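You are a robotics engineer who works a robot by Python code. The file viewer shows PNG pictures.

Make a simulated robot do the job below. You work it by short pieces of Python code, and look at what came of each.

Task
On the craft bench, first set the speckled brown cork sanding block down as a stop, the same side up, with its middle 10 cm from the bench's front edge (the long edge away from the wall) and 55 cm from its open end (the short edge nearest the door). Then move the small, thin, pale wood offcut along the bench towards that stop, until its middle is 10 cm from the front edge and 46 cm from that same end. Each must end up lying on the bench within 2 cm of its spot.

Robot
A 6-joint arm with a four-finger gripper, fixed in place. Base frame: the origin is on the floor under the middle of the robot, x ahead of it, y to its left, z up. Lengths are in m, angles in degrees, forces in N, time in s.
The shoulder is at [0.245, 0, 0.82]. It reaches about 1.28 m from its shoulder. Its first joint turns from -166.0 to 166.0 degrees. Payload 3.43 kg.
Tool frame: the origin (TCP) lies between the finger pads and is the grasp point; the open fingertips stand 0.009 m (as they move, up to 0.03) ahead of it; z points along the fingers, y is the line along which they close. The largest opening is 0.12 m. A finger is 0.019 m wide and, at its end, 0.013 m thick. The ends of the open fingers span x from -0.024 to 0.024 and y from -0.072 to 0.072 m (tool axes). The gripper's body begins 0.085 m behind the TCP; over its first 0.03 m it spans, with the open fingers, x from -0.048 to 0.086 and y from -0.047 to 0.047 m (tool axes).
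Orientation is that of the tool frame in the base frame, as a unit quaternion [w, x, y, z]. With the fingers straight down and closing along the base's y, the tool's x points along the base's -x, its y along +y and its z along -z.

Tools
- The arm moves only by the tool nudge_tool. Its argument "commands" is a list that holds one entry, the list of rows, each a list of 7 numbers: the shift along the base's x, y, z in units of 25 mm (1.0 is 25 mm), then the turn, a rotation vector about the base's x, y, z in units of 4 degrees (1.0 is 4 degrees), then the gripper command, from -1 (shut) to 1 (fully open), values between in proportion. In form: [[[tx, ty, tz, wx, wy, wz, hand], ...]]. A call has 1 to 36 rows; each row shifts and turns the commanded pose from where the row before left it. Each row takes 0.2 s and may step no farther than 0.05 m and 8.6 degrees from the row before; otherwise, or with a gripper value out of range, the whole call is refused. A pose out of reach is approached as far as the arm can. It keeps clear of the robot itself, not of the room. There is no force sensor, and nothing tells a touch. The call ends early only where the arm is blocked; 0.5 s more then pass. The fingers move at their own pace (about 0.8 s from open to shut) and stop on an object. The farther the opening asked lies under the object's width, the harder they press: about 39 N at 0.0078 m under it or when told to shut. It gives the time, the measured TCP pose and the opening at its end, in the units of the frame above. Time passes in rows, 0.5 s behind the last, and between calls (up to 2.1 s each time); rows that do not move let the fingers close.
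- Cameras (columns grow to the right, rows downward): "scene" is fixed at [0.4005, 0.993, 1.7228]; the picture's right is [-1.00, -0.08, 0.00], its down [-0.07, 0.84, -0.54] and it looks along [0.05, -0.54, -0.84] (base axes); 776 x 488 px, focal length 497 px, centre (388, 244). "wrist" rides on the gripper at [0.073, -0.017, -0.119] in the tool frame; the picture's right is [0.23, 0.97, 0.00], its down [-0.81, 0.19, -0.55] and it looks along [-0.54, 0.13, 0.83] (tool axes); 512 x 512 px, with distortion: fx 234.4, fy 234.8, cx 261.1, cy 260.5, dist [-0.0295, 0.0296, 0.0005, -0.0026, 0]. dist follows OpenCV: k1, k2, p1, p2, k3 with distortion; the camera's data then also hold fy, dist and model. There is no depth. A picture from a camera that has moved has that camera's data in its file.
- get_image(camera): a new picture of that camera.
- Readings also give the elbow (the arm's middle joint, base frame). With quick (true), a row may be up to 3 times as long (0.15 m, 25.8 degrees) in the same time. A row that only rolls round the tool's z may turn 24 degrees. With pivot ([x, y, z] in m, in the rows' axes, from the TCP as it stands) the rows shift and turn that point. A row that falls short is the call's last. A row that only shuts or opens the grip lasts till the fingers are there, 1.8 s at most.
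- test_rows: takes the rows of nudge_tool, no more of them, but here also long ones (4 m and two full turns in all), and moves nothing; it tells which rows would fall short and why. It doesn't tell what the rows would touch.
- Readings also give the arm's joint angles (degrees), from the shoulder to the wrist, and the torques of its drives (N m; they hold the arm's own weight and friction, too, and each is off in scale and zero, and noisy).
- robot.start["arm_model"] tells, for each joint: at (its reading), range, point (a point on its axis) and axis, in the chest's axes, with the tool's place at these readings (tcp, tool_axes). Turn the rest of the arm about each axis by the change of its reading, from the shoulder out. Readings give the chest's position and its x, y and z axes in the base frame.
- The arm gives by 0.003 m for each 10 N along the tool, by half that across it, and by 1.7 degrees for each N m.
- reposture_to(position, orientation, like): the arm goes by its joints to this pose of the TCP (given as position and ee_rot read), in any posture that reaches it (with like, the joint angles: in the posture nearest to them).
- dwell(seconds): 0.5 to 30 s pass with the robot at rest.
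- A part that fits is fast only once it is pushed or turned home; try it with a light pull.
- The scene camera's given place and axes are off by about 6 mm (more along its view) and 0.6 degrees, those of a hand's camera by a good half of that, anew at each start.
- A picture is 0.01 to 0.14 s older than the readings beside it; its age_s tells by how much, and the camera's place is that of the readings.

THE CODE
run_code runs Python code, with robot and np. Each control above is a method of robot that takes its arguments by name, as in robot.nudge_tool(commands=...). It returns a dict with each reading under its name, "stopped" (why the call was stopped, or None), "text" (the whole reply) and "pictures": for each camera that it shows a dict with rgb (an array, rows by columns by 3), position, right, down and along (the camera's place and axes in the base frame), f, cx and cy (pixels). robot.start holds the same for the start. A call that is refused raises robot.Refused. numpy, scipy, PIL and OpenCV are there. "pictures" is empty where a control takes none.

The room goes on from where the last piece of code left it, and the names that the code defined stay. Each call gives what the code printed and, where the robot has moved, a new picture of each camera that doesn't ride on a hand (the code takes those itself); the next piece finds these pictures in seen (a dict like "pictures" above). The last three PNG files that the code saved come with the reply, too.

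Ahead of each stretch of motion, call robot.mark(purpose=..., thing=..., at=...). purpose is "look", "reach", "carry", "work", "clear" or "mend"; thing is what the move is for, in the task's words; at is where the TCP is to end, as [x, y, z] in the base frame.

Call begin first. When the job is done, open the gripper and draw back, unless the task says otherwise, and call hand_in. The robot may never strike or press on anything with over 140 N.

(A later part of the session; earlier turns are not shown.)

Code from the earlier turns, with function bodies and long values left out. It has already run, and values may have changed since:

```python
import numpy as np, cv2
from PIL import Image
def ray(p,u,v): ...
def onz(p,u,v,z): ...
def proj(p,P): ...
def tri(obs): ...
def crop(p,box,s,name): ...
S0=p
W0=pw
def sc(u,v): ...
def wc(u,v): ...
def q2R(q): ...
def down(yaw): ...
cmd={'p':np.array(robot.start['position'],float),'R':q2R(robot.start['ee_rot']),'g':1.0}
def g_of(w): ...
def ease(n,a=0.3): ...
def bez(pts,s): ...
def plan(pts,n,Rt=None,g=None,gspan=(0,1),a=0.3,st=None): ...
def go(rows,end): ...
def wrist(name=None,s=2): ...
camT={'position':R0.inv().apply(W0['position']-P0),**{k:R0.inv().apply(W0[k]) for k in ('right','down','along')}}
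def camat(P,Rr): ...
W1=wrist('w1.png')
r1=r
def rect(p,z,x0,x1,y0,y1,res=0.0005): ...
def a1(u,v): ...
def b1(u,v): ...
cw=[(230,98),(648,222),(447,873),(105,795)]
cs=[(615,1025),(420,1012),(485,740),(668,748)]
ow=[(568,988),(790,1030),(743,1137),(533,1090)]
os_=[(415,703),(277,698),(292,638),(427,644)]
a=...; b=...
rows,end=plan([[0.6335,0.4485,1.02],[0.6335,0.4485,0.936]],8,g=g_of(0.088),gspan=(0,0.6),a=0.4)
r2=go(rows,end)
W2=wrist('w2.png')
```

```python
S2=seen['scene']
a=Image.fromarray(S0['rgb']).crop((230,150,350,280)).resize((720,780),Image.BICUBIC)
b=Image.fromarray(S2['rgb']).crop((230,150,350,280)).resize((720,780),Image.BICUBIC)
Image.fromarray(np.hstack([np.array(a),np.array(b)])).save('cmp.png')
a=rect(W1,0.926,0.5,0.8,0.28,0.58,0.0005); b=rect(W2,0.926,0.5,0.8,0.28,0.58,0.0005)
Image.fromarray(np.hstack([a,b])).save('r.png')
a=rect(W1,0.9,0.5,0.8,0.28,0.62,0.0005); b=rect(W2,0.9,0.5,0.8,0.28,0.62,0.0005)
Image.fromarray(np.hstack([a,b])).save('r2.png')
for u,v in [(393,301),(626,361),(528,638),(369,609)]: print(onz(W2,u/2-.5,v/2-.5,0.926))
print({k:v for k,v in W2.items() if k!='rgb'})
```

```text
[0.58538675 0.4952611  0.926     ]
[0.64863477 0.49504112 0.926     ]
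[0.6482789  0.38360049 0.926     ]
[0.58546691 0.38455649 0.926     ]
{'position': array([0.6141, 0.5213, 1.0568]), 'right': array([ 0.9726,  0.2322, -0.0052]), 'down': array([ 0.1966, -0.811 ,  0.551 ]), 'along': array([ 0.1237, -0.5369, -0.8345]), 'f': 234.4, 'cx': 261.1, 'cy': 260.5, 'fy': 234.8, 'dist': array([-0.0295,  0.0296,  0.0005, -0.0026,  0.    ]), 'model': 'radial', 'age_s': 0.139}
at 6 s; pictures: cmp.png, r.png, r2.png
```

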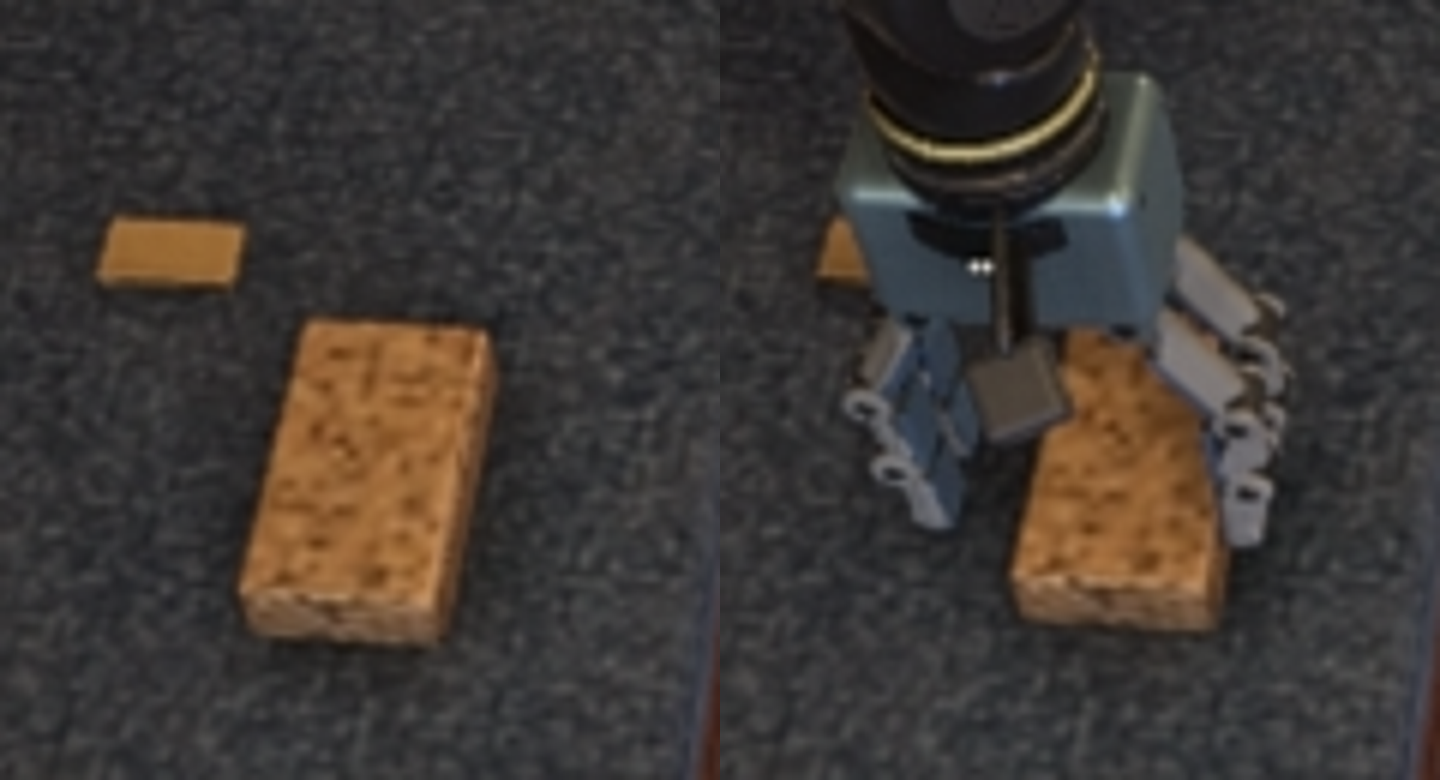

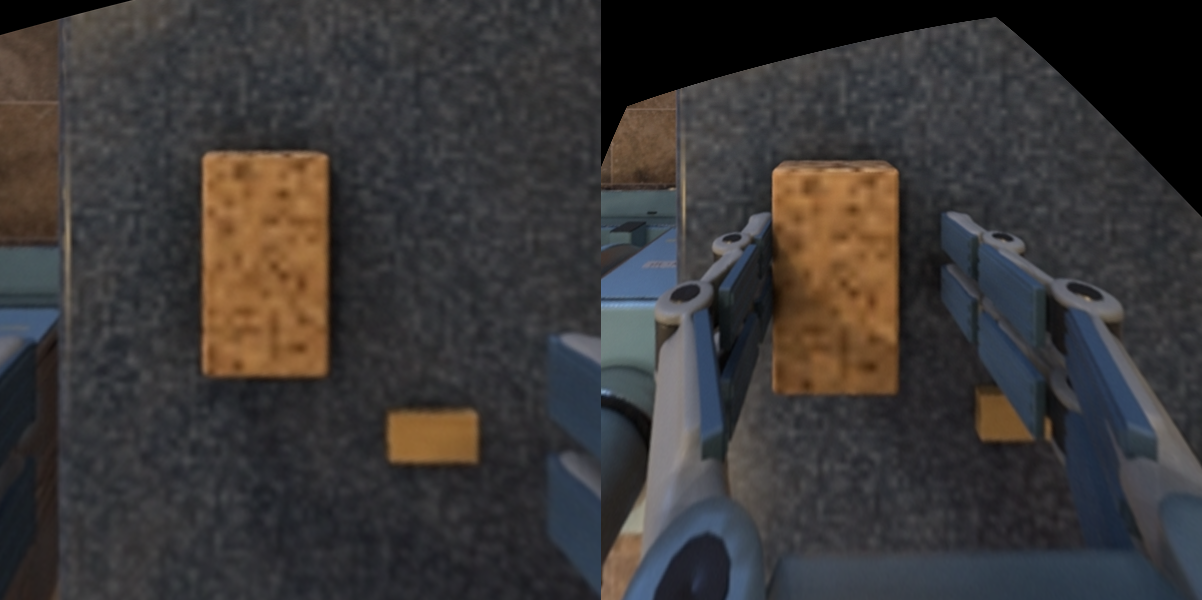

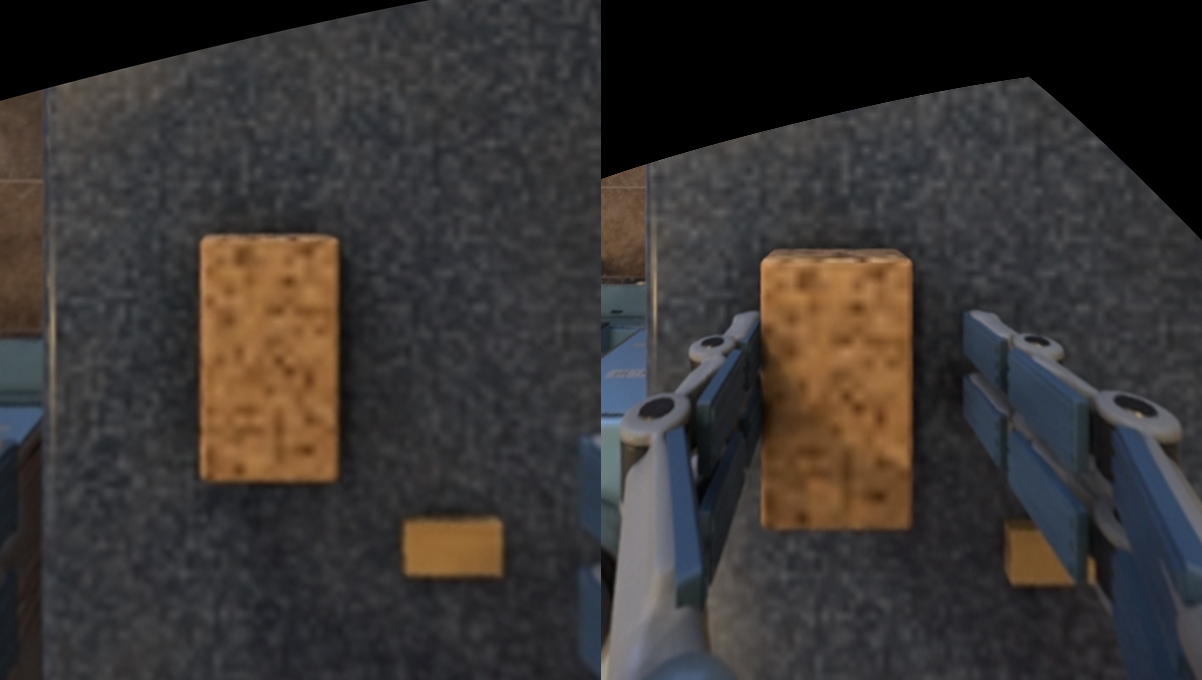

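```python
from scipy.optimize import minimize, least_squares
from scipy.ndimage import gaussian_filter as gf
def sample(p,P):
    uv=proj(p,P.reshape(-1,3)).astype(np.float32)
    g=p['rgb'].astype(np.float32).mean(2)
    return cv2.remap(g,uv[:,0].reshape(P.shape[:2]),uv[:,1].reshape(P.shape[:2]),cv2.INTER_CUBIC)
def hp(a,s1=2,s2=10): 
    a=gf(a,s1)-gf(a,s2); return (a-a.mean())/a.std()
def match(pa,pb,z,c,h=0.02,m=0.008,res=0.0005):
    def grid(h):
        xs=np.arange(-h,h+1e-9,res); X,Y=np.meshgrid(xs+c[0],xs+c[1]); return np.stack([X,Y,np.full_like(X,z)],-1)
    A=hp(sample(pa,grid(h+m))); B=hp(sample(pb,grid(h+m))); k=int(round(m/res))
    cc=cv2.matchTemplate(B,A[k:-k,k:-k],cv2.TM_CCOEFF_NORMED); j,i=np.unravel_index(cc.argmax(),cc.shape)
    if min(i,j)==0 or max(i,j)==2*k: return None
    di=0.5*(cc[j,i-1]-cc[j,i+1])/(cc[j,i-1]-2*cc[j,i]+cc[j,i+1]); dj=0.5*(cc[j-1,i]-cc[j+1,i])/(cc[j-1,i]-2*cc[j,i]+cc[j+1,i])
    d=np.array([i+di-k,j+dj-k])*res
    return cc.max(),proj(pa,[c[0],c[1],z])[0],proj(pb,[c[0]+d[0],c[1]+d[1],z])[0],d
M12=[]
for x in (0.555,0.59,0.63,0.67,0.71,0.75,0.78):
    for y in (0.34,0.44,0.48,0.51,0.535):
        m=match(W1,W2,0.9,(x,y),h=0.015)
        if m and m[0]>0.7:
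            X,e=tri([(W1,*m[1]),(W2,*m[2])]); M12.append(m); print(x,y,round(m[0],2),np.round(m[3]*1000,1),np.round(X,4),e)
crop(W1,(110,175,400,335),5,'f1.png'); crop(W2,(110,175,400,335),5,'f2.png')
```

```text
0.555 0.48 0.87 [-0.6 -0.2] [0.5555 0.4805 0.9029] [array([-0. , -0.1]), array([0.1, 0.1])]
0.555 0.51 0.99 [-0.6 -0.1] [0.5556 0.5101 0.9032] [array([ 0., -0.]), array([0. , 0.1])]
0.59 0.34 0.93 [-0.1 -1.2] [0.5902 0.3413 0.9021] [array([ 0., -0.]), array([-0., -0.])]
0.59 0.535 0.89 [-0.3 -0.4] [0.5901 0.5347 0.9022] [array([-0.1,  0.3]), array([ 0.2, -0.5])]
0.63 0.535 0.99 [-0.1  0.3] [0.6298 0.535  0.9023] [array([-0. , -0.1]), array([0.1, 0.2])]
0.67 0.34 0.96 [ 0.4 -1.1] [0.6696 0.3413 0.902 ] [array([ 0., -0.]), array([-0., -0.])]
0.67 0.535 0.99 [0.4 0.3] [0.6695 0.535  0.9024] [array([ 0. , -0.1]), array([-0.1,  0.2])]
0.71 0.34 0.95 [ 1.4 -4.5] [0.7072 0.3443 0.9073] [array([-0.3,  0. ]), array([ 0.4, -0.1])]
0.71 0.48 0.87 [ 0.9 -0.1] [0.7092 0.4805 0.9027] [array([ 0.1, -0.1]), array([-0.2,  0.1])]
0.71 0.51 0.98 [0.7 0.2] [0.7092 0.5102 0.9024] [array([ 0.1, -0.1]), array([-0.2,  0.2])]
0.71 0.535 0.99 [0.7 0.3] [0.7092 0.535  0.9025] [array([ 0. , -0.1]), array([-0.1,  0.2])]
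0.75 0.48 0.98 [ 1.  -0.2] [0.7488 0.4804 0.9025] [array([ 0., -0.]), array([-0.1,  0.1])]
0.75 0.51 0.98 [1.1 0.1] [0.7488 0.5102 0.9027] [array([ 0. , -0.1]), array([-0.1,  0.1])]
0.78 0.44 0.98 [ 1.4 -0.4] [0.7786 0.4408 0.9025] [array([ 0.1, -0.1]), array([-0.2,  0.1])]
0.78 0.48 0.98 [ 1.5 -0.1] [0.7784 0.4805 0.9028] [array([ 0.1, -0.1]), array([-0.2,  0.1])]
at 6 s; pictures: f1.png, f2.png
```

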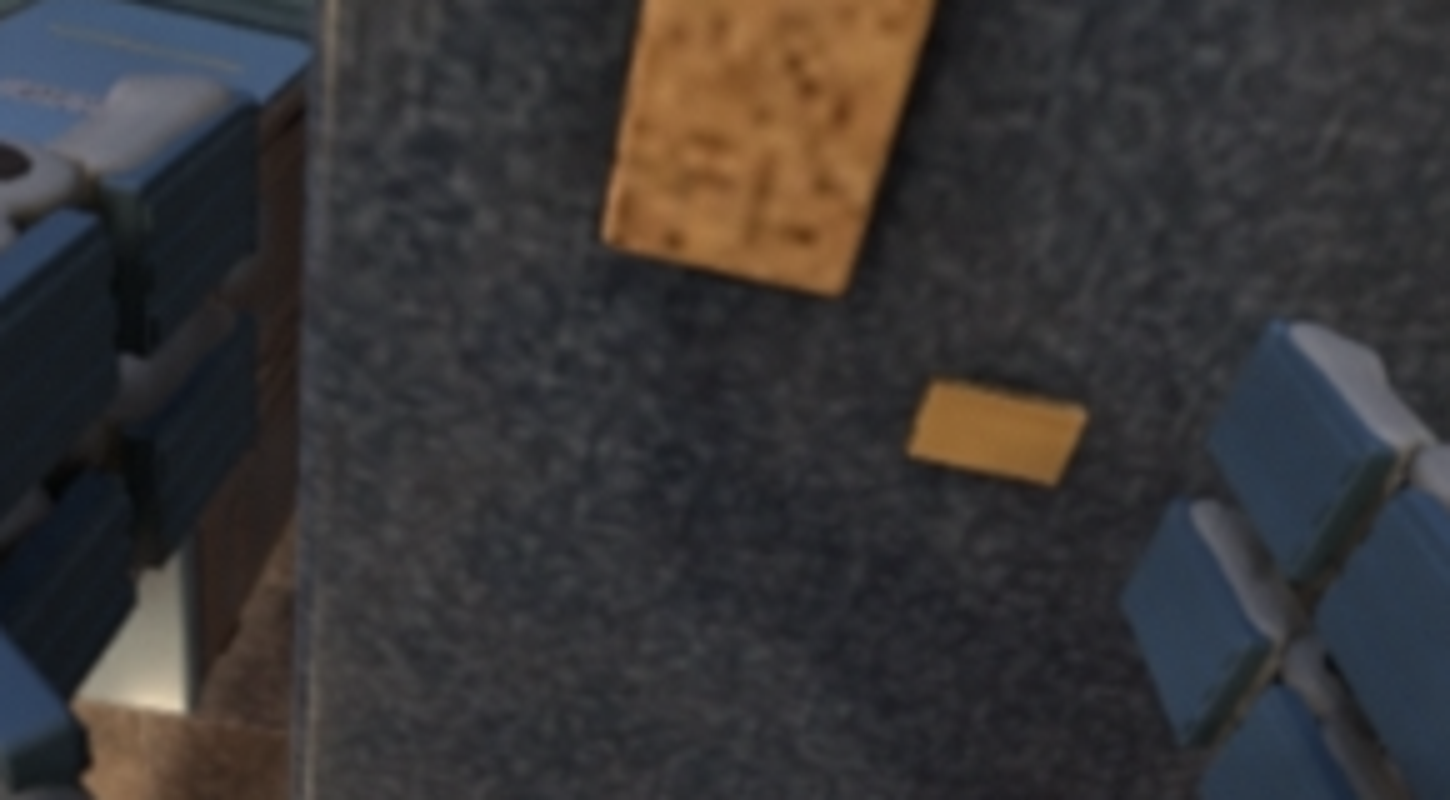

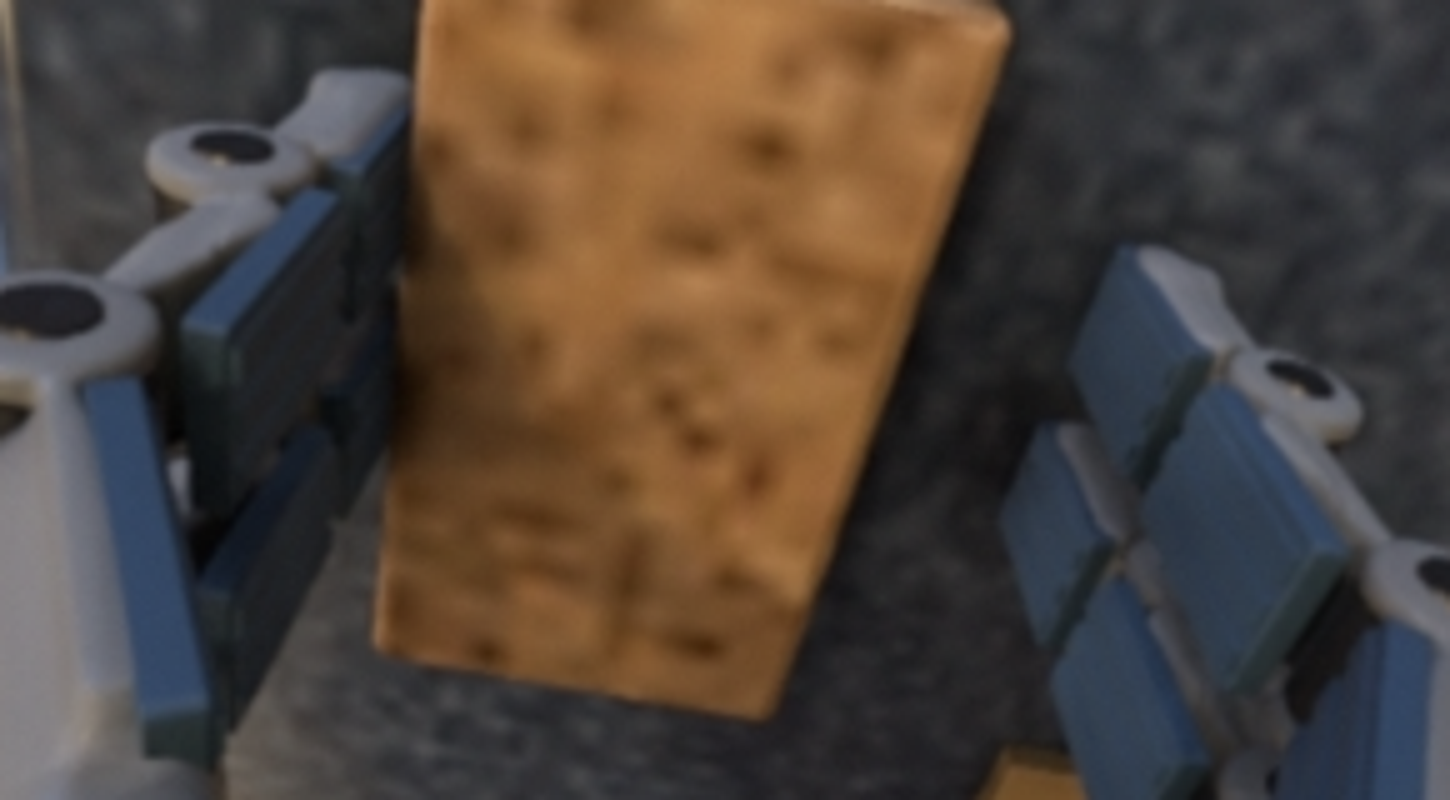

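```python
def f1(u,v): return (110+u/5-.5,175+v/5-.5)
CT=dict(W0); CT.update(camT)
print(camT)
Ropen=[(1272,322),(1208,440),(1177,499),(1118,602)]; Lopen=[(260,103),(256,252),(255,315),(255,428)]
for z in (0.005,0.009,0.013):
    print(z,np.round([onz(CT,*f1(*a),z)[:2] for a in Ropen+Lopen],4).tolist())
R2=[(1117,247),(1069,362),(1040,425),(1000,522)]; L2=[(411,100)]
for z in (0.009,0.013,0.017,0.021):
    print(z,np.round([onz(CT,*f1(*a),z)[:2] for a in R2+L2],4).tolist())
# joint caps (1024 px picture): proximal pivot, middle, distal
for nm,pts in (('open',[(272,738),(78,494),(212,414),(807,806),(916,647),(817,541)]),('88',[(272,738),(236,474),(313,409),(807,806),(805,585),(739,502)])):
    out=[]
    for u,v in pts:
        d=ray(CT,u/2-.5,v/2-.5); t=(0.0255-CT['position'][0])/d[0]; out.append(np.round(CT['position']+t*d,4).tolist())
    print(nm,out)
```

```text
{'position': array([ 0.07314029, -0.01805971, -0.12009032]), 'right': array([ 2.30902992e-01,  9.72902992e-01, -2.92394015e-04]), 'down': array([-0.80949156,  0.19190844, -0.55483738]), 'along': array([-0.53986478,  0.12843522,  0.83198047])}
0.005 [[0.0218, 0.0585], [0.004, 0.0585], [-0.0058, 0.0586], [-0.0248, 0.0582], [0.021, -0.0611], [0.0027, -0.0615], [-0.0058, -0.0616], [-0.0226, -0.0616]]
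0.009 [[0.0201, 0.061], [0.0017, 0.0609], [-0.0084, 0.0611], [-0.028, 0.0606], [0.0193, -0.0625], [0.0005, -0.0629], [-0.0083, -0.063], [-0.0257, -0.063]]
0.013 [[0.0185, 0.0634], [-0.0005, 0.0634], [-0.0109, 0.0635], [-0.0311, 0.063], [0.0176, -0.0638], [-0.0018, -0.0643], [-0.0108, -0.0644], [-0.0287, -0.0644]]
0.009 [[0.0251, 0.0379], [0.0087, 0.0382], [-0.0012, 0.038], [-0.0178, 0.0384], [0.0235, -0.046]]
0.013 [[0.0236, 0.0396], [0.0067, 0.0399], [-0.0035, 0.0398], [-0.0207, 0.0402], [0.022, -0.0469]]
0.017 [[0.0221, 0.0413], [0.0047, 0.0417], [-0.0058, 0.0415], [-0.0235, 0.0419], [0.0204, -0.0478]]
0.021 [[0.0206, 0.0431], [0.0027, 0.0434], [-0.0081, 0.0432], [-0.0263, 0.0437], [0.0189, -0.0486]]
open [[0.0255, -0.0321, -0.0936], [0.0255, -0.0719, -0.062], [0.0255, -0.071, -0.0297], [0.0255, 0.0269, -0.0937], [0.0255, 0.0672, -0.0621], [0.0255, 0.0661, -0.0297]]
88 [[0.0255, -0.0321, -0.0936], [0.0255, -0.057, -0.0493], [0.0255, -0.0558, -0.0174], [0.0255, 0.0269, -0.0937], [0.0255, 0.0518, -0.0493], [0.0255, 0.0504, -0.0176]]
at 6 s; pictures: none, as the robot has not moved
```

```python
robot.mark(purpose='reach',thing='speckled brown cork sanding block',at=[0.620,0.4405,0.936])
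rows,end=plan([[0.6212,0.4405,0.936]],3,g=g_of(0.080),gspan=(0.34,1),a=0.5)
rows+= [[0,0,0,0,0,0,g_of(0.057)]]; end['g']=g_of(0.057)
r3=go(rows,end)
W3=wrist('w3.png')
```

```text
clock: 8.0
position: [0.6193, 0.439, 0.9375]
ee_rot: [0.002, 0.706, 0.708, 0.0]
gripper_width: 0.0622
joint angles: [-50.8, 5.2, 0.0, 106.9, -0.8, 89.6, 140.8]
joint torques: [-1.1, -21.13, 0.82, -18.23, -0.26, -0.11, 0.08]
elbow: [0.2737, 0.0321, 1.3129]
joints allow a turn about the tool's z of: [30.0, -310.0]
chest position: [0.2563, -0.0013, 0.8166]
chest axes: [[0.9999, 0.0, -0.0132], [0.0, 1.0, 0.0], [0.0132, 0.0, 0.9999]]
err mm [-1.9 -1.5  1.5] deg [-0.16 -0.16  0.16]
at 8 s; pictures: scene, w3.png
```

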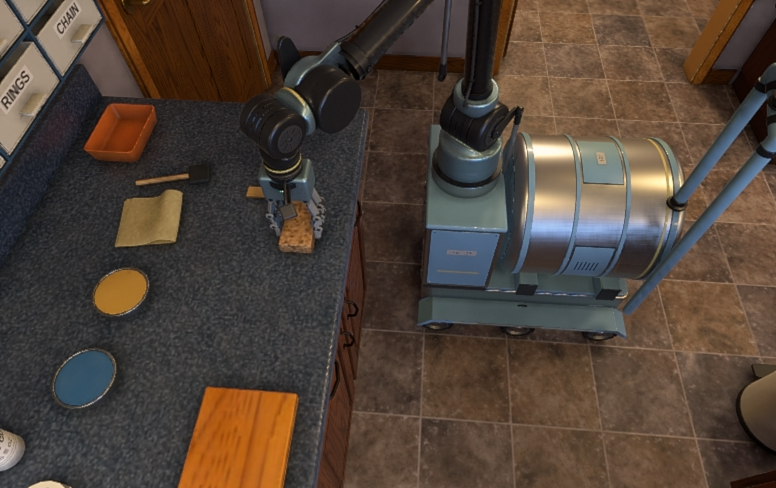

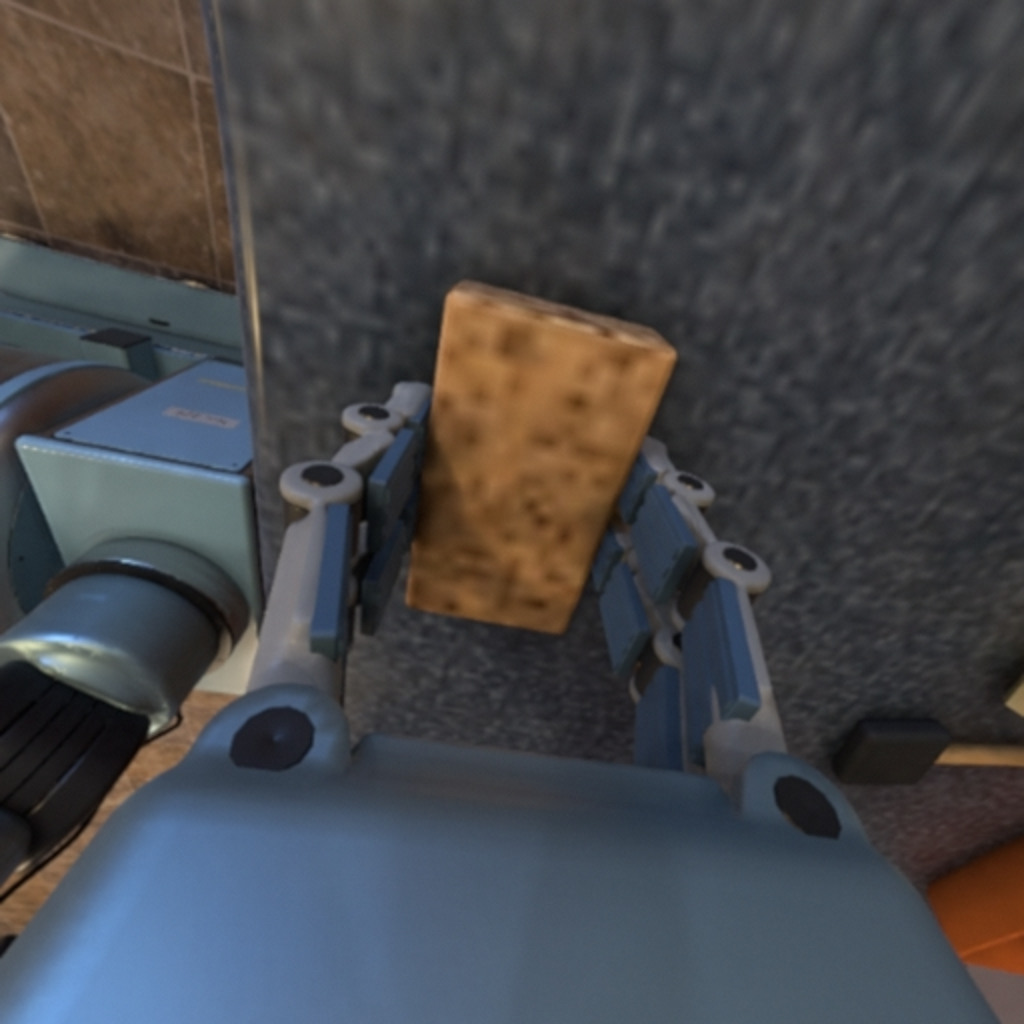

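```python
C=np.array([onz(W3,u/2-.5,v/2-.5,0.9265) for u,v in [(446,293),(679,353),(563,634),(404,604)]]); print(np.round(C,4),C.mean(0))
off=C.mean(0)-np.array(r3['position']); print('offset (camera-nominal)',off)
tgt=np.array([0.622,0.628,0])-off; tgt[2]=0.9365; tgt[0]+=0.001; print(tgt)
rows,end=plan([[0.6212,0.4405,1.0],[0.622,0.47,0.985],[tgt[0],tgt[1]-0.03,0.985],[tgt[0],tgt[1],1.0],tgt],13,a=0.4)
print(np.round(cmd['p']+np.cumsum(np.array(rows)[:,:3],0)*0.025,4))
t=robot.test_rows(commands=[rows]); print(t['text'])
```

```text
[[0.5873 0.4909 0.9265]
 [0.6506 0.4909 0.9265]
 [0.6499 0.3795 0.9265]
 [0.587  0.3813 0.9265]] [0.61870155 0.43566578 0.9265    ]
offset (camera-nominal) [-0.00059845 -0.00333422 -0.011     ]
[0.62359845 0.63133422 0.9365    ]
[[0.6212 0.4405 0.937 ]
 [0.6212 0.4407 0.9433]
 [0.6213 0.4431 0.9583]
 [0.6215 0.4582 0.9764]
 [0.622  0.4876 0.9842]
 [0.6224 0.5197 0.9864]
 [0.6228 0.5519 0.9864]
 [0.6232 0.584  0.9843]
 [0.6235 0.6134 0.9766]
 [0.6236 0.6287 0.9586]
 [0.6236 0.6311 0.9437]
 [0.6236 0.6313 0.9375]
 [0.6236 0.6313 0.9365]]
every row is in reach
at 8 s; pictures: scene
```

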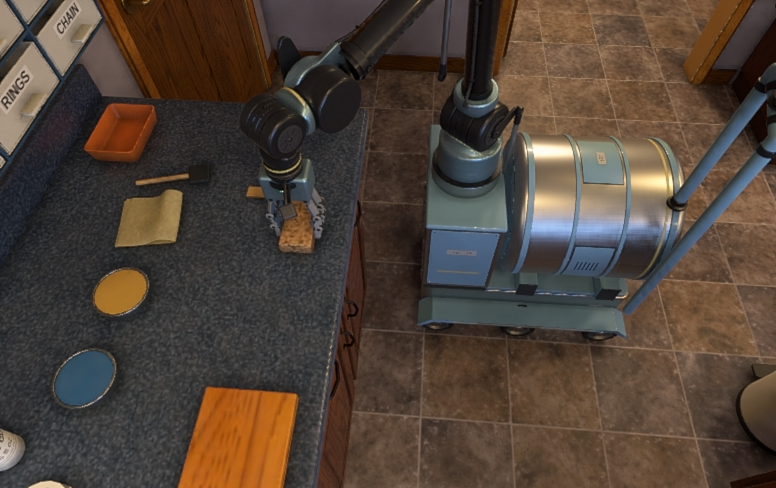

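```python
robot.mark(purpose='carry',thing='speckled brown cork sanding block',at=[float(x) for x in tgt])
r4=go(rows,end)
W4=wrist('w4.png')
```

```text
clock: 11.0
position: [0.6214, 0.6313, 0.9367]
ee_rot: [0.002, 0.706, 0.708, 0.0]
gripper_width: 0.0622
joint angles: [-60.3, 23.0, 0.0, 101.8, -0.8, 89.7, 150.2]
joint torques: [-0.45, -32.37, 0.81, -18.61, -0.17, 0.06, 0.05]
elbow: [0.3413, 0.1685, 1.2783]
joints allow a turn about the tool's z of: [20.0, -320.0]
chest position: [0.2564, -0.0012, 0.8165]
chest axes: [[0.9999, 0.0, -0.0133], [0.0, 1.0, -0.0001], [0.0133, 0.0001, 0.9999]]
err mm [-2.2 -0.   0.2] deg [-0.16 -0.16  0.16]
at 11 s; pictures: scene, w4.png
```

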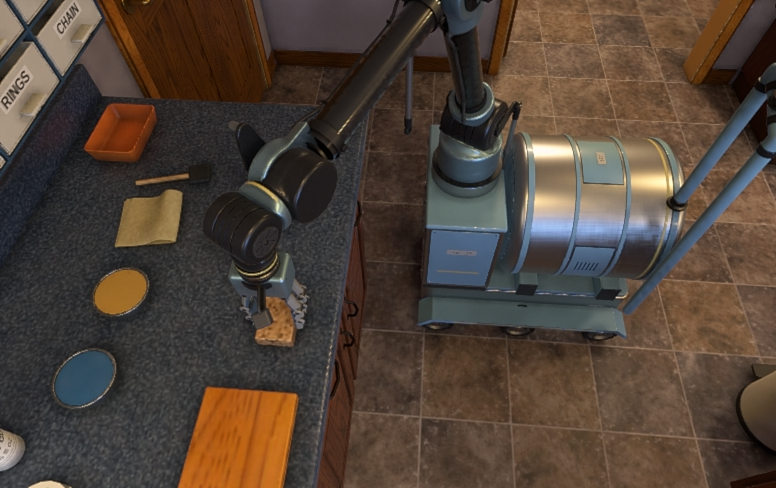

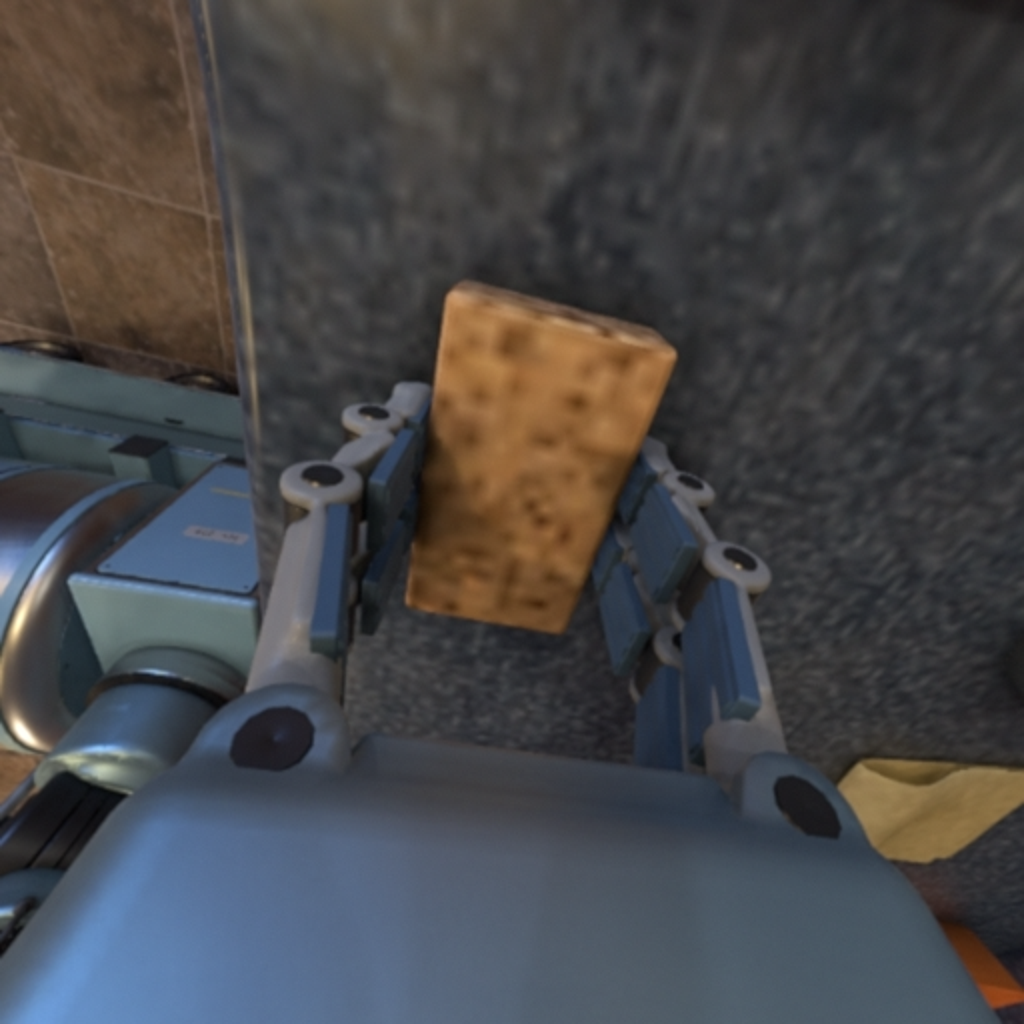

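```python
C=np.array([onz(W4,u/2-.5,v/2-.5,0.9265) for u,v in [(446,293),(679,353),(563,634),(404,604)]]); print(C.mean(0))
print([np.round(onz(W4,u/2-.5,v/2-.5,0.9005),4) for u,v in [(221,200),(236,350),(252,520)]])
S4=seen['scene']
crop(S4,(230,280,360,400),8,'s4.png')
```

```text
[0.61961264 0.6273012  0.9265    ]
[array([0.5224, 0.6868, 0.9005]), array([0.522 , 0.6462, 0.9005]), array([0.5216, 0.5788, 0.9005])]
at 11 s; pictures: s4.png
```

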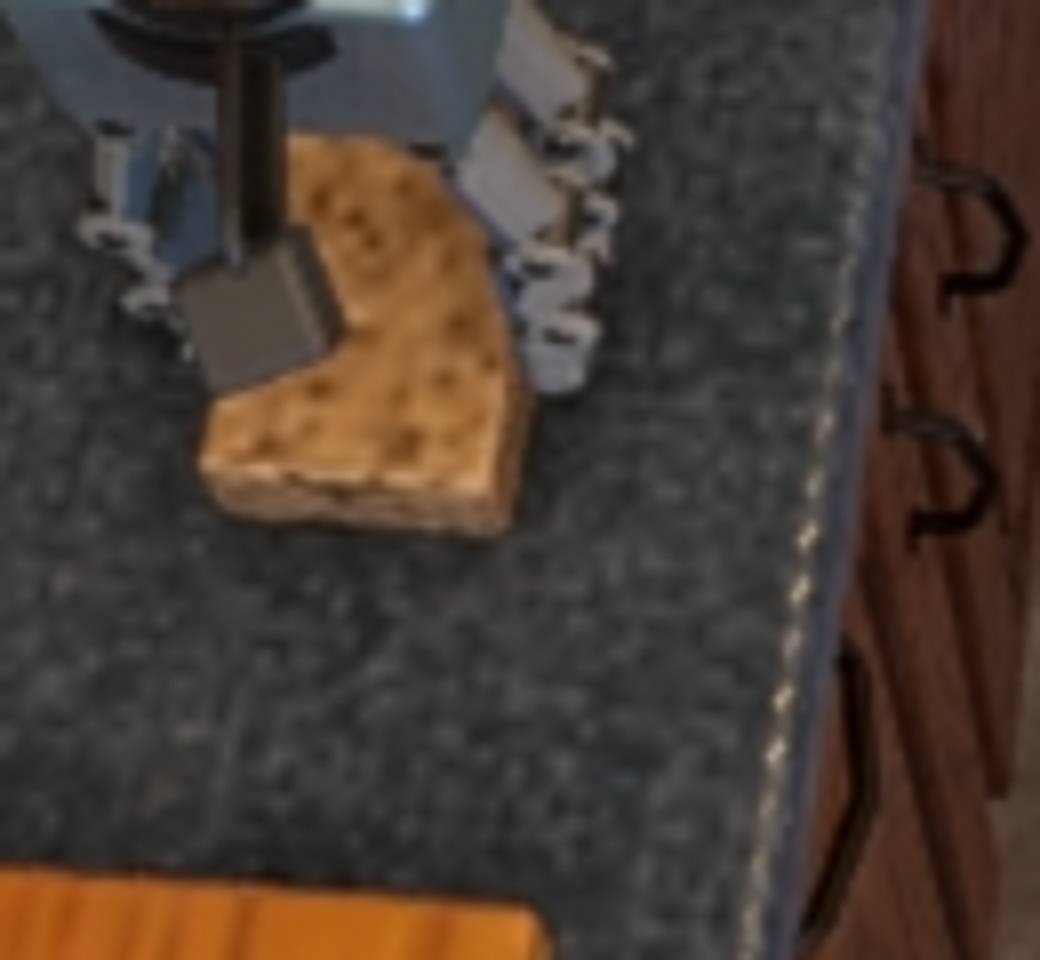

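```python
robot.mark(purpose='clear',thing='speckled brown cork sanding block',at=[0.6236,0.62,0.99])
rows=[[0,0,0,0,0,0,g_of(0.078)]]
st=dict(cmd); st['g']=g_of(0.078)
x0,y0,_=cmd['p']
rows2,end=plan([[x0,y0,1.03],[x0,y0-0.02,1.01],[0.728,0.38,1.01],[0.7285,0.3495,1.0],[0.7285,0.3495,0.958]],14,st=st,a=0.35)
P=cmd['p']+np.cumsum(np.array(rows2)[:,:3],0)*0.025; print(np.round(P,4), np.linalg.norm(np.array(rows2)[:,:3],axis=1).max()*25)
r5a=go(rows,st)
robot.mark(purpose='reach',thing='small, thin, pale wood offcut',at=[0.728,0.3495,0.931])
r5=go(rows2,end)
W5=wrist('w5.png')
```

```text
[[0.6236 0.6313 0.9379]
 [0.6236 0.6312 0.9467]
 [0.6241 0.6292 0.9675]
 [0.6296 0.6126 0.9939]
 [0.6428 0.5776 1.0054]
 [0.6575 0.5401 1.0082]
 [0.6724 0.5025 1.008 ]
 [0.6872 0.465  1.0059]
 [0.7017 0.4275 1.0021]
 [0.7153 0.3911 0.9956]
 [0.7251 0.3624 0.9842]
 [0.7284 0.3505 0.9681]
 [0.7285 0.3495 0.9593]
 [0.7285 0.3495 0.958 ]] 40.407708782834426
clock: 11.6
position: [0.6215, 0.6311, 0.9368]
ee_rot: [0.001, 0.706, 0.708, -0.001]
gripper_width: 0.0782
joint angles: [-60.2, 23.0, 0.0, 101.8, -0.8, 89.7, 150.2]
joint torques: [-0.61, -31.94, 0.93, -18.88, -0.32, 0.2, 0.11]
elbow: [0.3413, 0.1685, 1.2783]
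joints allow a turn about the tool's z of: [20.0, -320.0]
chest position: [0.2564, -0.0012, 0.8165]
chest axes: [[0.9999, 0.0, -0.0133], [0.0, 1.0, -0.0001], [0.0133, 0.0001, 0.9999]]
err mm [-2.1 -0.2  0.3] deg [-0.16 -0.    0.16]
clock: 14.7
position: [0.7279, 0.3472, 0.9583]
ee_rot: [0.0, 0.706, 0.708, 0.0]
gripper_width: 0.0782
joint angles: [-36.8, 6.0, 0.0, 103.7, -0.6, 89.4, 126.8]
joint torques: [-1.34, -21.3, 0.92, -18.98, -0.38, 0.1, 0.15]
elbow: [0.286, 0.0324, 1.3164]
joints allow a turn about the tool's z of: [40.0, -290.0]
chest position: [0.2564, -0.0013, 0.8166]
chest axes: [[0.9999, 0.0, -0.0133], [0.0, 1.0, 0.0], [0.0133, 0.0, 0.9999]]
err mm [-0.6 -2.3  0.3] deg [0.   0.   0.16]
at 15 s; pictures: scene, w5.png
```

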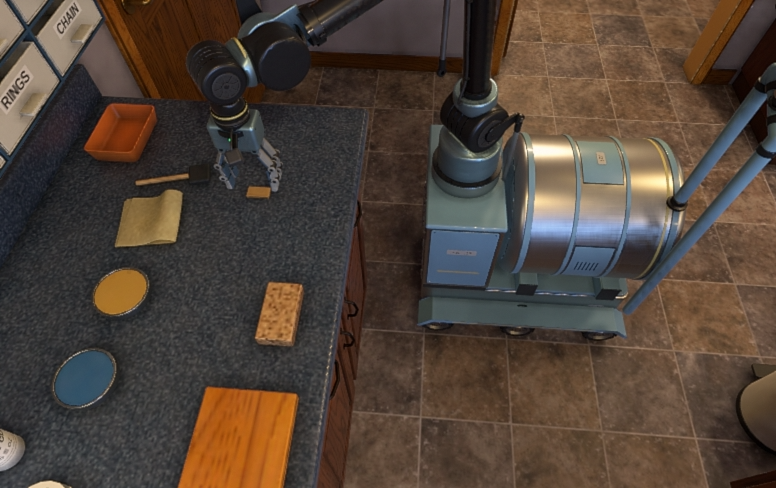

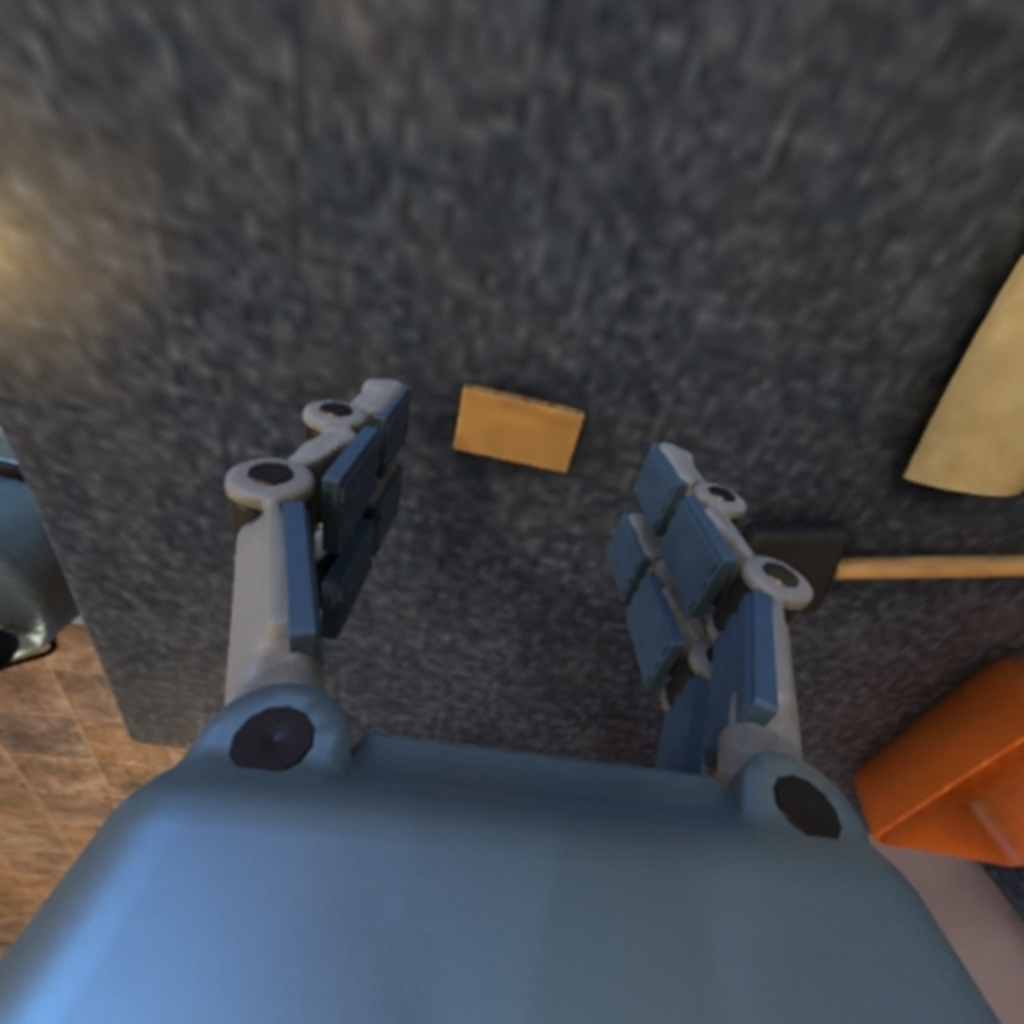

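```python
S5=seen['scene']
crop(W5,(215,180,305,250),14,'o5.png')
for x in (0.62,0.66,0.70,0.74,0.78):
    for y in (0.22,0.28,0.31,0.395,0.42):
        m=match(W1,W5,0.9025,(x,y),h=0.015)
        if m and m[0]>0.85:
            X,e=tri([(W1,*m[1]),(W5,*m[2])]); print(x,y,round(m[0],2),np.round(m[3]*1000,1),np.round(X,4),e)
print('corner',onz(W5,131/2-.5,740/2-.5,0.9025),onz(W5,180/2-.5,746/2-.5,0.9025))
crop(W5,(20,280,140,400),8,'c5.png')
```

```text
0.7 0.22 0.96 [-0.3  0.8] [0.6998 0.2207 0.9028] [array([-0. , -0.2]), array([0. , 0.3])]
0.7 0.28 0.9 [-0.2  0.3] [0.6998 0.2806 0.903 ] [array([ 0. , -0.1]), array([-0. ,  0.1])]
0.7 0.395 0.98 [-0.4 -0.9] [0.6999 0.3944 0.902 ] [array([-0.3,  0.2]), array([ 0.5, -0.5])]
0.7 0.42 0.97 [-0.3 -0.9] [0.7    0.4194 0.9016] [array([-0.3,  0.2]), array([ 0.5, -0.4])]
0.74 0.22 0.96 [-0.8  1. ] [0.7391 0.222  0.9039] [array([-0. , -0.2]), array([0. , 0.4])]
0.74 0.28 0.96 [-0.7  0.3] [0.7388 0.2823 0.9052] [array([ 0. , -0.1]), array([-0. ,  0.1])]
0.74 0.31 0.97 [-0.7  0. ] [0.7388 0.3118 0.9051] [array([-0.,  0.]), array([ 0.1, -0.1])]
0.74 0.395 0.97 [-0.7 -0.7] [0.7397 0.3946 0.9023] [array([-0.3,  0.1]), array([ 0.7, -0.4])]
0.74 0.42 0.98 [-0.8 -0.9] [0.7398 0.4195 0.9018] [array([-0.4,  0.1]), array([ 0.8, -0.4])]
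0.78 0.22 0.96 [-1.2  0.9] [0.7779 0.2238 0.9056] [array([-0.1, -0.3]), array([0.1, 0.4])]
0.78 0.42 0.92 [-1.  -0.9] [0.7802 0.4193 0.901 ] [array([-0.5,  0. ]), array([ 1. , -0.2])]
corner [0.52849553 0.0838959  0.9025    ] [0.55724841 0.08284251 0.9025    ]
at 15 s; pictures: o5.png, c5.png
```

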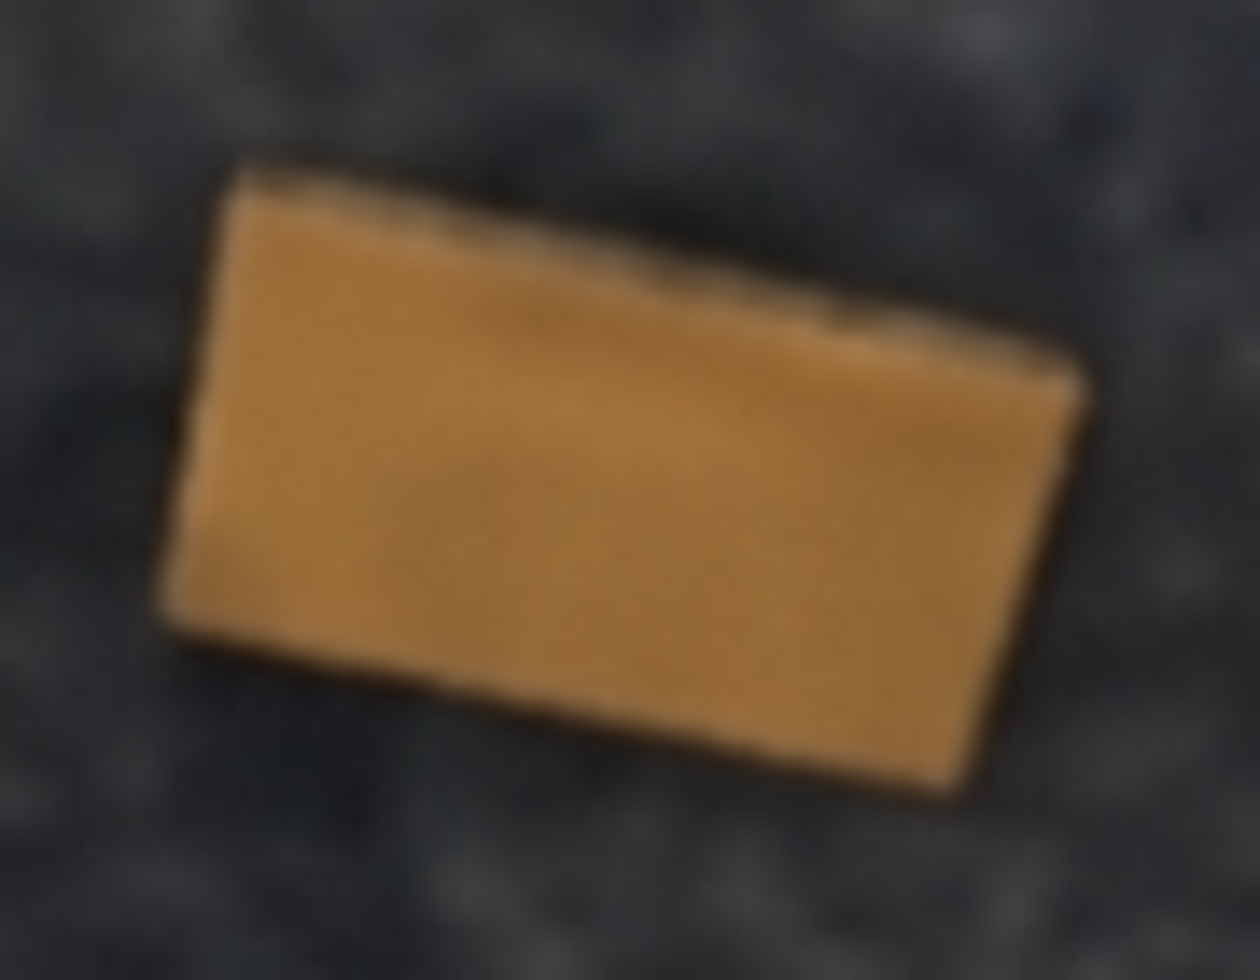

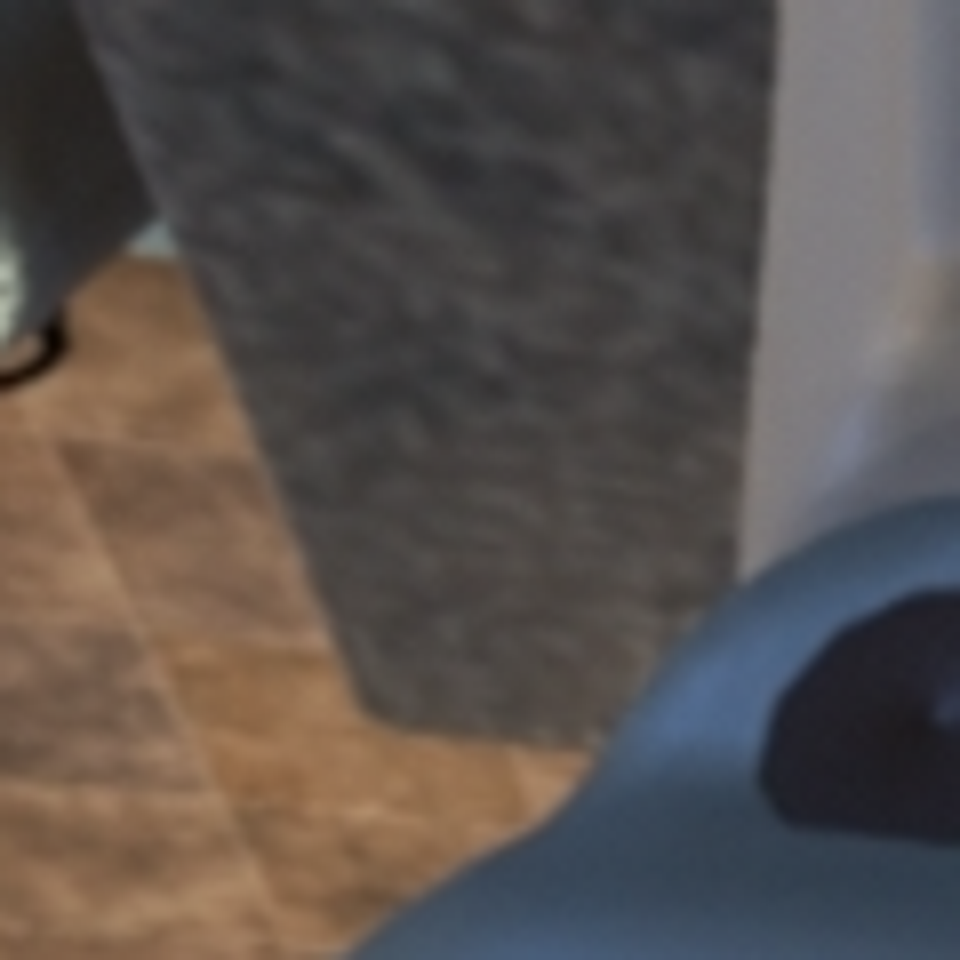

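```python
def o5(u,v): return (215+u/14-.5,180+v/14-.5)
oc=[(225,200),(1092,380),(955,805),(153,622)]
for z in (0.906,0.908,0.91):
    C=np.array([onz(W5,*o5(*a),z) for a in oc]); print(z,np.round(C[:,:2],4).tolist(),C.mean(0))
print([np.round(onz(W5,*o5(*a),0.9025),4) for a in [(240,160),(1075,345)]])
for a,b in zip(oc,ow): print(tri([(W5,*o5(*a)),(W1,*a1(*b))]))
for W,r in ((W1,r1),(W2,r2),(W3,r3),(W4,r4),(W5,r5)):
    print(np.round(q2R(r['ee_rot']).inv().apply(W['position']-np.array(r['position'])),4))
crop(W5,(110,175,400,335),5,'f5.png')
for nm,pts in (('78',[(272,738),(270,473),(336,410),(807,806),(781,573),(722,494)]),('62',[(272,738),(321,475),(373,413),(807,806),(738,559),(690,483)])):
    out=[]
    for u,v in pts:
        d=ray(CT,u/2-.5,v/2-.5); t=(0.0255-CT['position'][0])/d[0]; out.append(np.round(CT['position']+t*d,4).tolist())
    print(nm,out)
```

```text
0.906 [[0.6992, 0.3615], [0.7468, 0.3627], [0.7468, 0.3359], [0.6991, 0.3365]] [0.72297824 0.34916732 0.906     ]
0.908 [[0.6993, 0.3622], [0.7464, 0.3634], [0.7464, 0.3369], [0.6992, 0.3375]] [0.7228096  0.34999356 0.908     ]
0.91 [[0.6994, 0.3629], [0.7459, 0.3641], [0.7459, 0.3378], [0.6993, 0.3385]] [0.72264095 0.3508198  0.91      ]
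[array([0.6994, 0.3627, 0.9025]), array([0.7461, 0.3633, 0.9025])]
(array([0.69939298, 0.36182481, 0.90533389]), [array([ 0.5, -0.6]), array([-0.3,  0.3])])
(array([0.74722949, 0.36345914, 0.90629603]), [array([ 0.9, -0.6]), array([-0.5,  0.3])])
(array([0.74574374, 0.33881754, 0.91144966]), [array([ 0.3, -0.3]), array([-0.1,  0.1])])
(array([0.69931411, 0.33779775, 0.90809002]), [array([ 0.2, -0.3]), array([-0.1,  0.1])])
[ 0.0716 -0.0189 -0.1187]
[ 0.073  -0.0184 -0.1209]
[ 0.0729 -0.0168 -0.1192]
[ 0.0722 -0.018  -0.12  ]
[ 0.073  -0.0192 -0.1194]
78 [[0.0255, -0.0321, -0.0936], [0.0255, -0.0524, -0.047], [0.0255, -0.0514, -0.0153], [0.0255, 0.0269, -0.0937], [0.0255, 0.0477, -0.0466], [0.0255, 0.0466, -0.0151]]
62 [[0.0255, -0.0321, -0.0936], [0.0255, -0.0446, -0.0443], [0.0255, -0.0436, -0.0125], [0.0255, 0.0269, -0.0937], [0.0255, 0.0388, -0.0446], [0.0255, 0.0383, -0.0127]]
at 15 s; pictures: f5.png
```

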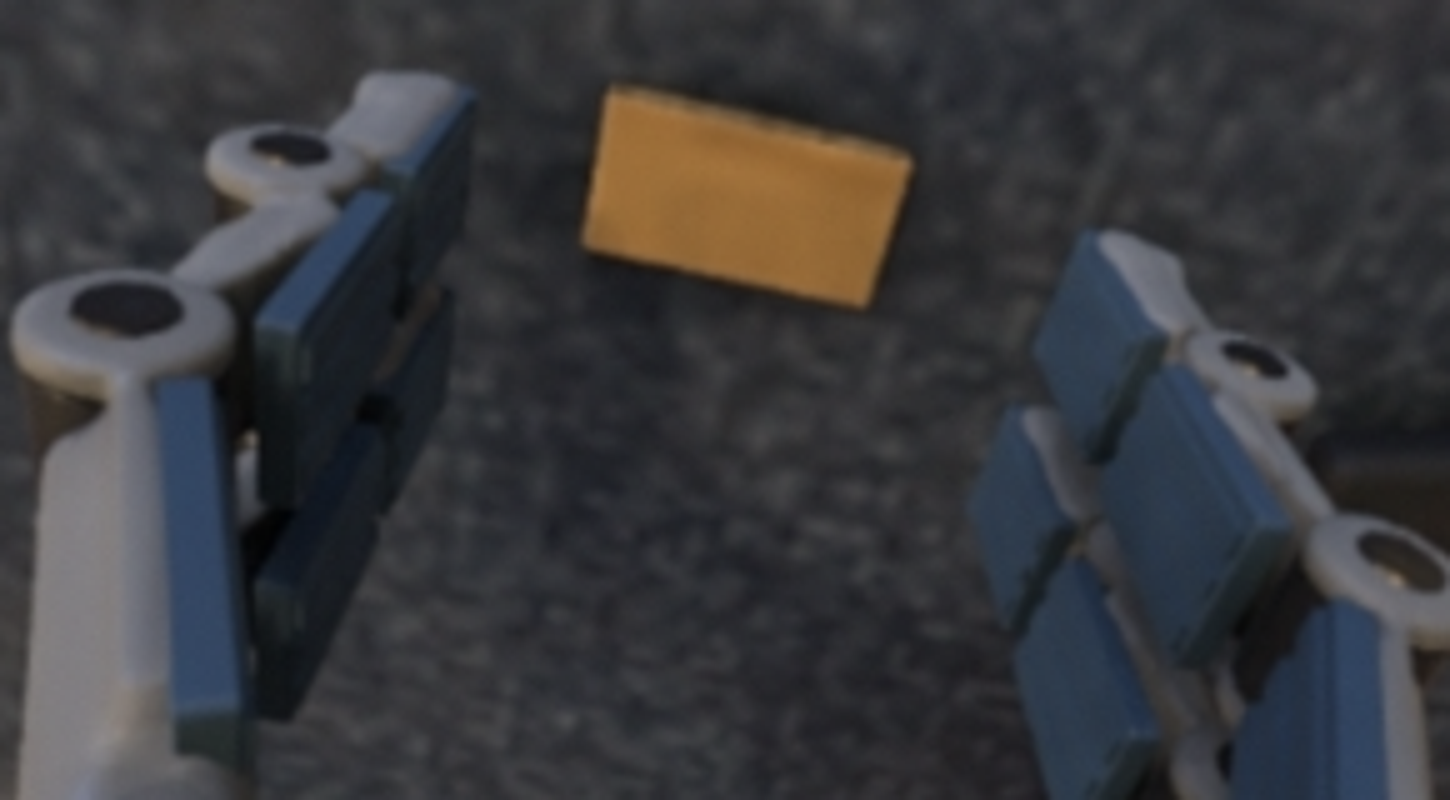

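```python
robot.mark(purpose='reach',thing='small, thin, pale wood offcut',at=[0.7265,0.351,0.930])
rows,end=plan([[0.727,0.352,0.945],[0.727,0.352,0.930]],5,g=g_of(0.064),gspan=(0,0.6),a=0.5)
r6=go(rows,end)
W6=wrist('w6.png'); crop(W6,(150,175,380,325),6,'f6.png')
```

```text
clock: 16.1
position: [0.7257, 0.3513, 0.9292]
ee_rot: [-0.001, 0.707, 0.708, -0.002]
gripper_width: 0.0632
joint angles: [-37.1, 7.2, 0.0, 107.5, -0.5, 89.5, 127.0]
joint torques: [-0.69, -22.17, 0.84, -18.12, -0.25, 0.18, 0.06]
elbow: [0.2944, 0.0394, 1.3139]
joints allow a turn about the tool's z of: [40.0, -290.0]
chest position: [0.2564, -0.0012, 0.8165]
chest axes: [[0.9999, 0.0, -0.0133], [0.0, 1.0, -0.0001], [0.0133, 0.0001, 0.9999]]
err mm [-1.3 -0.7 -0.8] deg [-0.08  0.24  0.08]
at 16 s; pictures: scene, w6.png, f6.png
```

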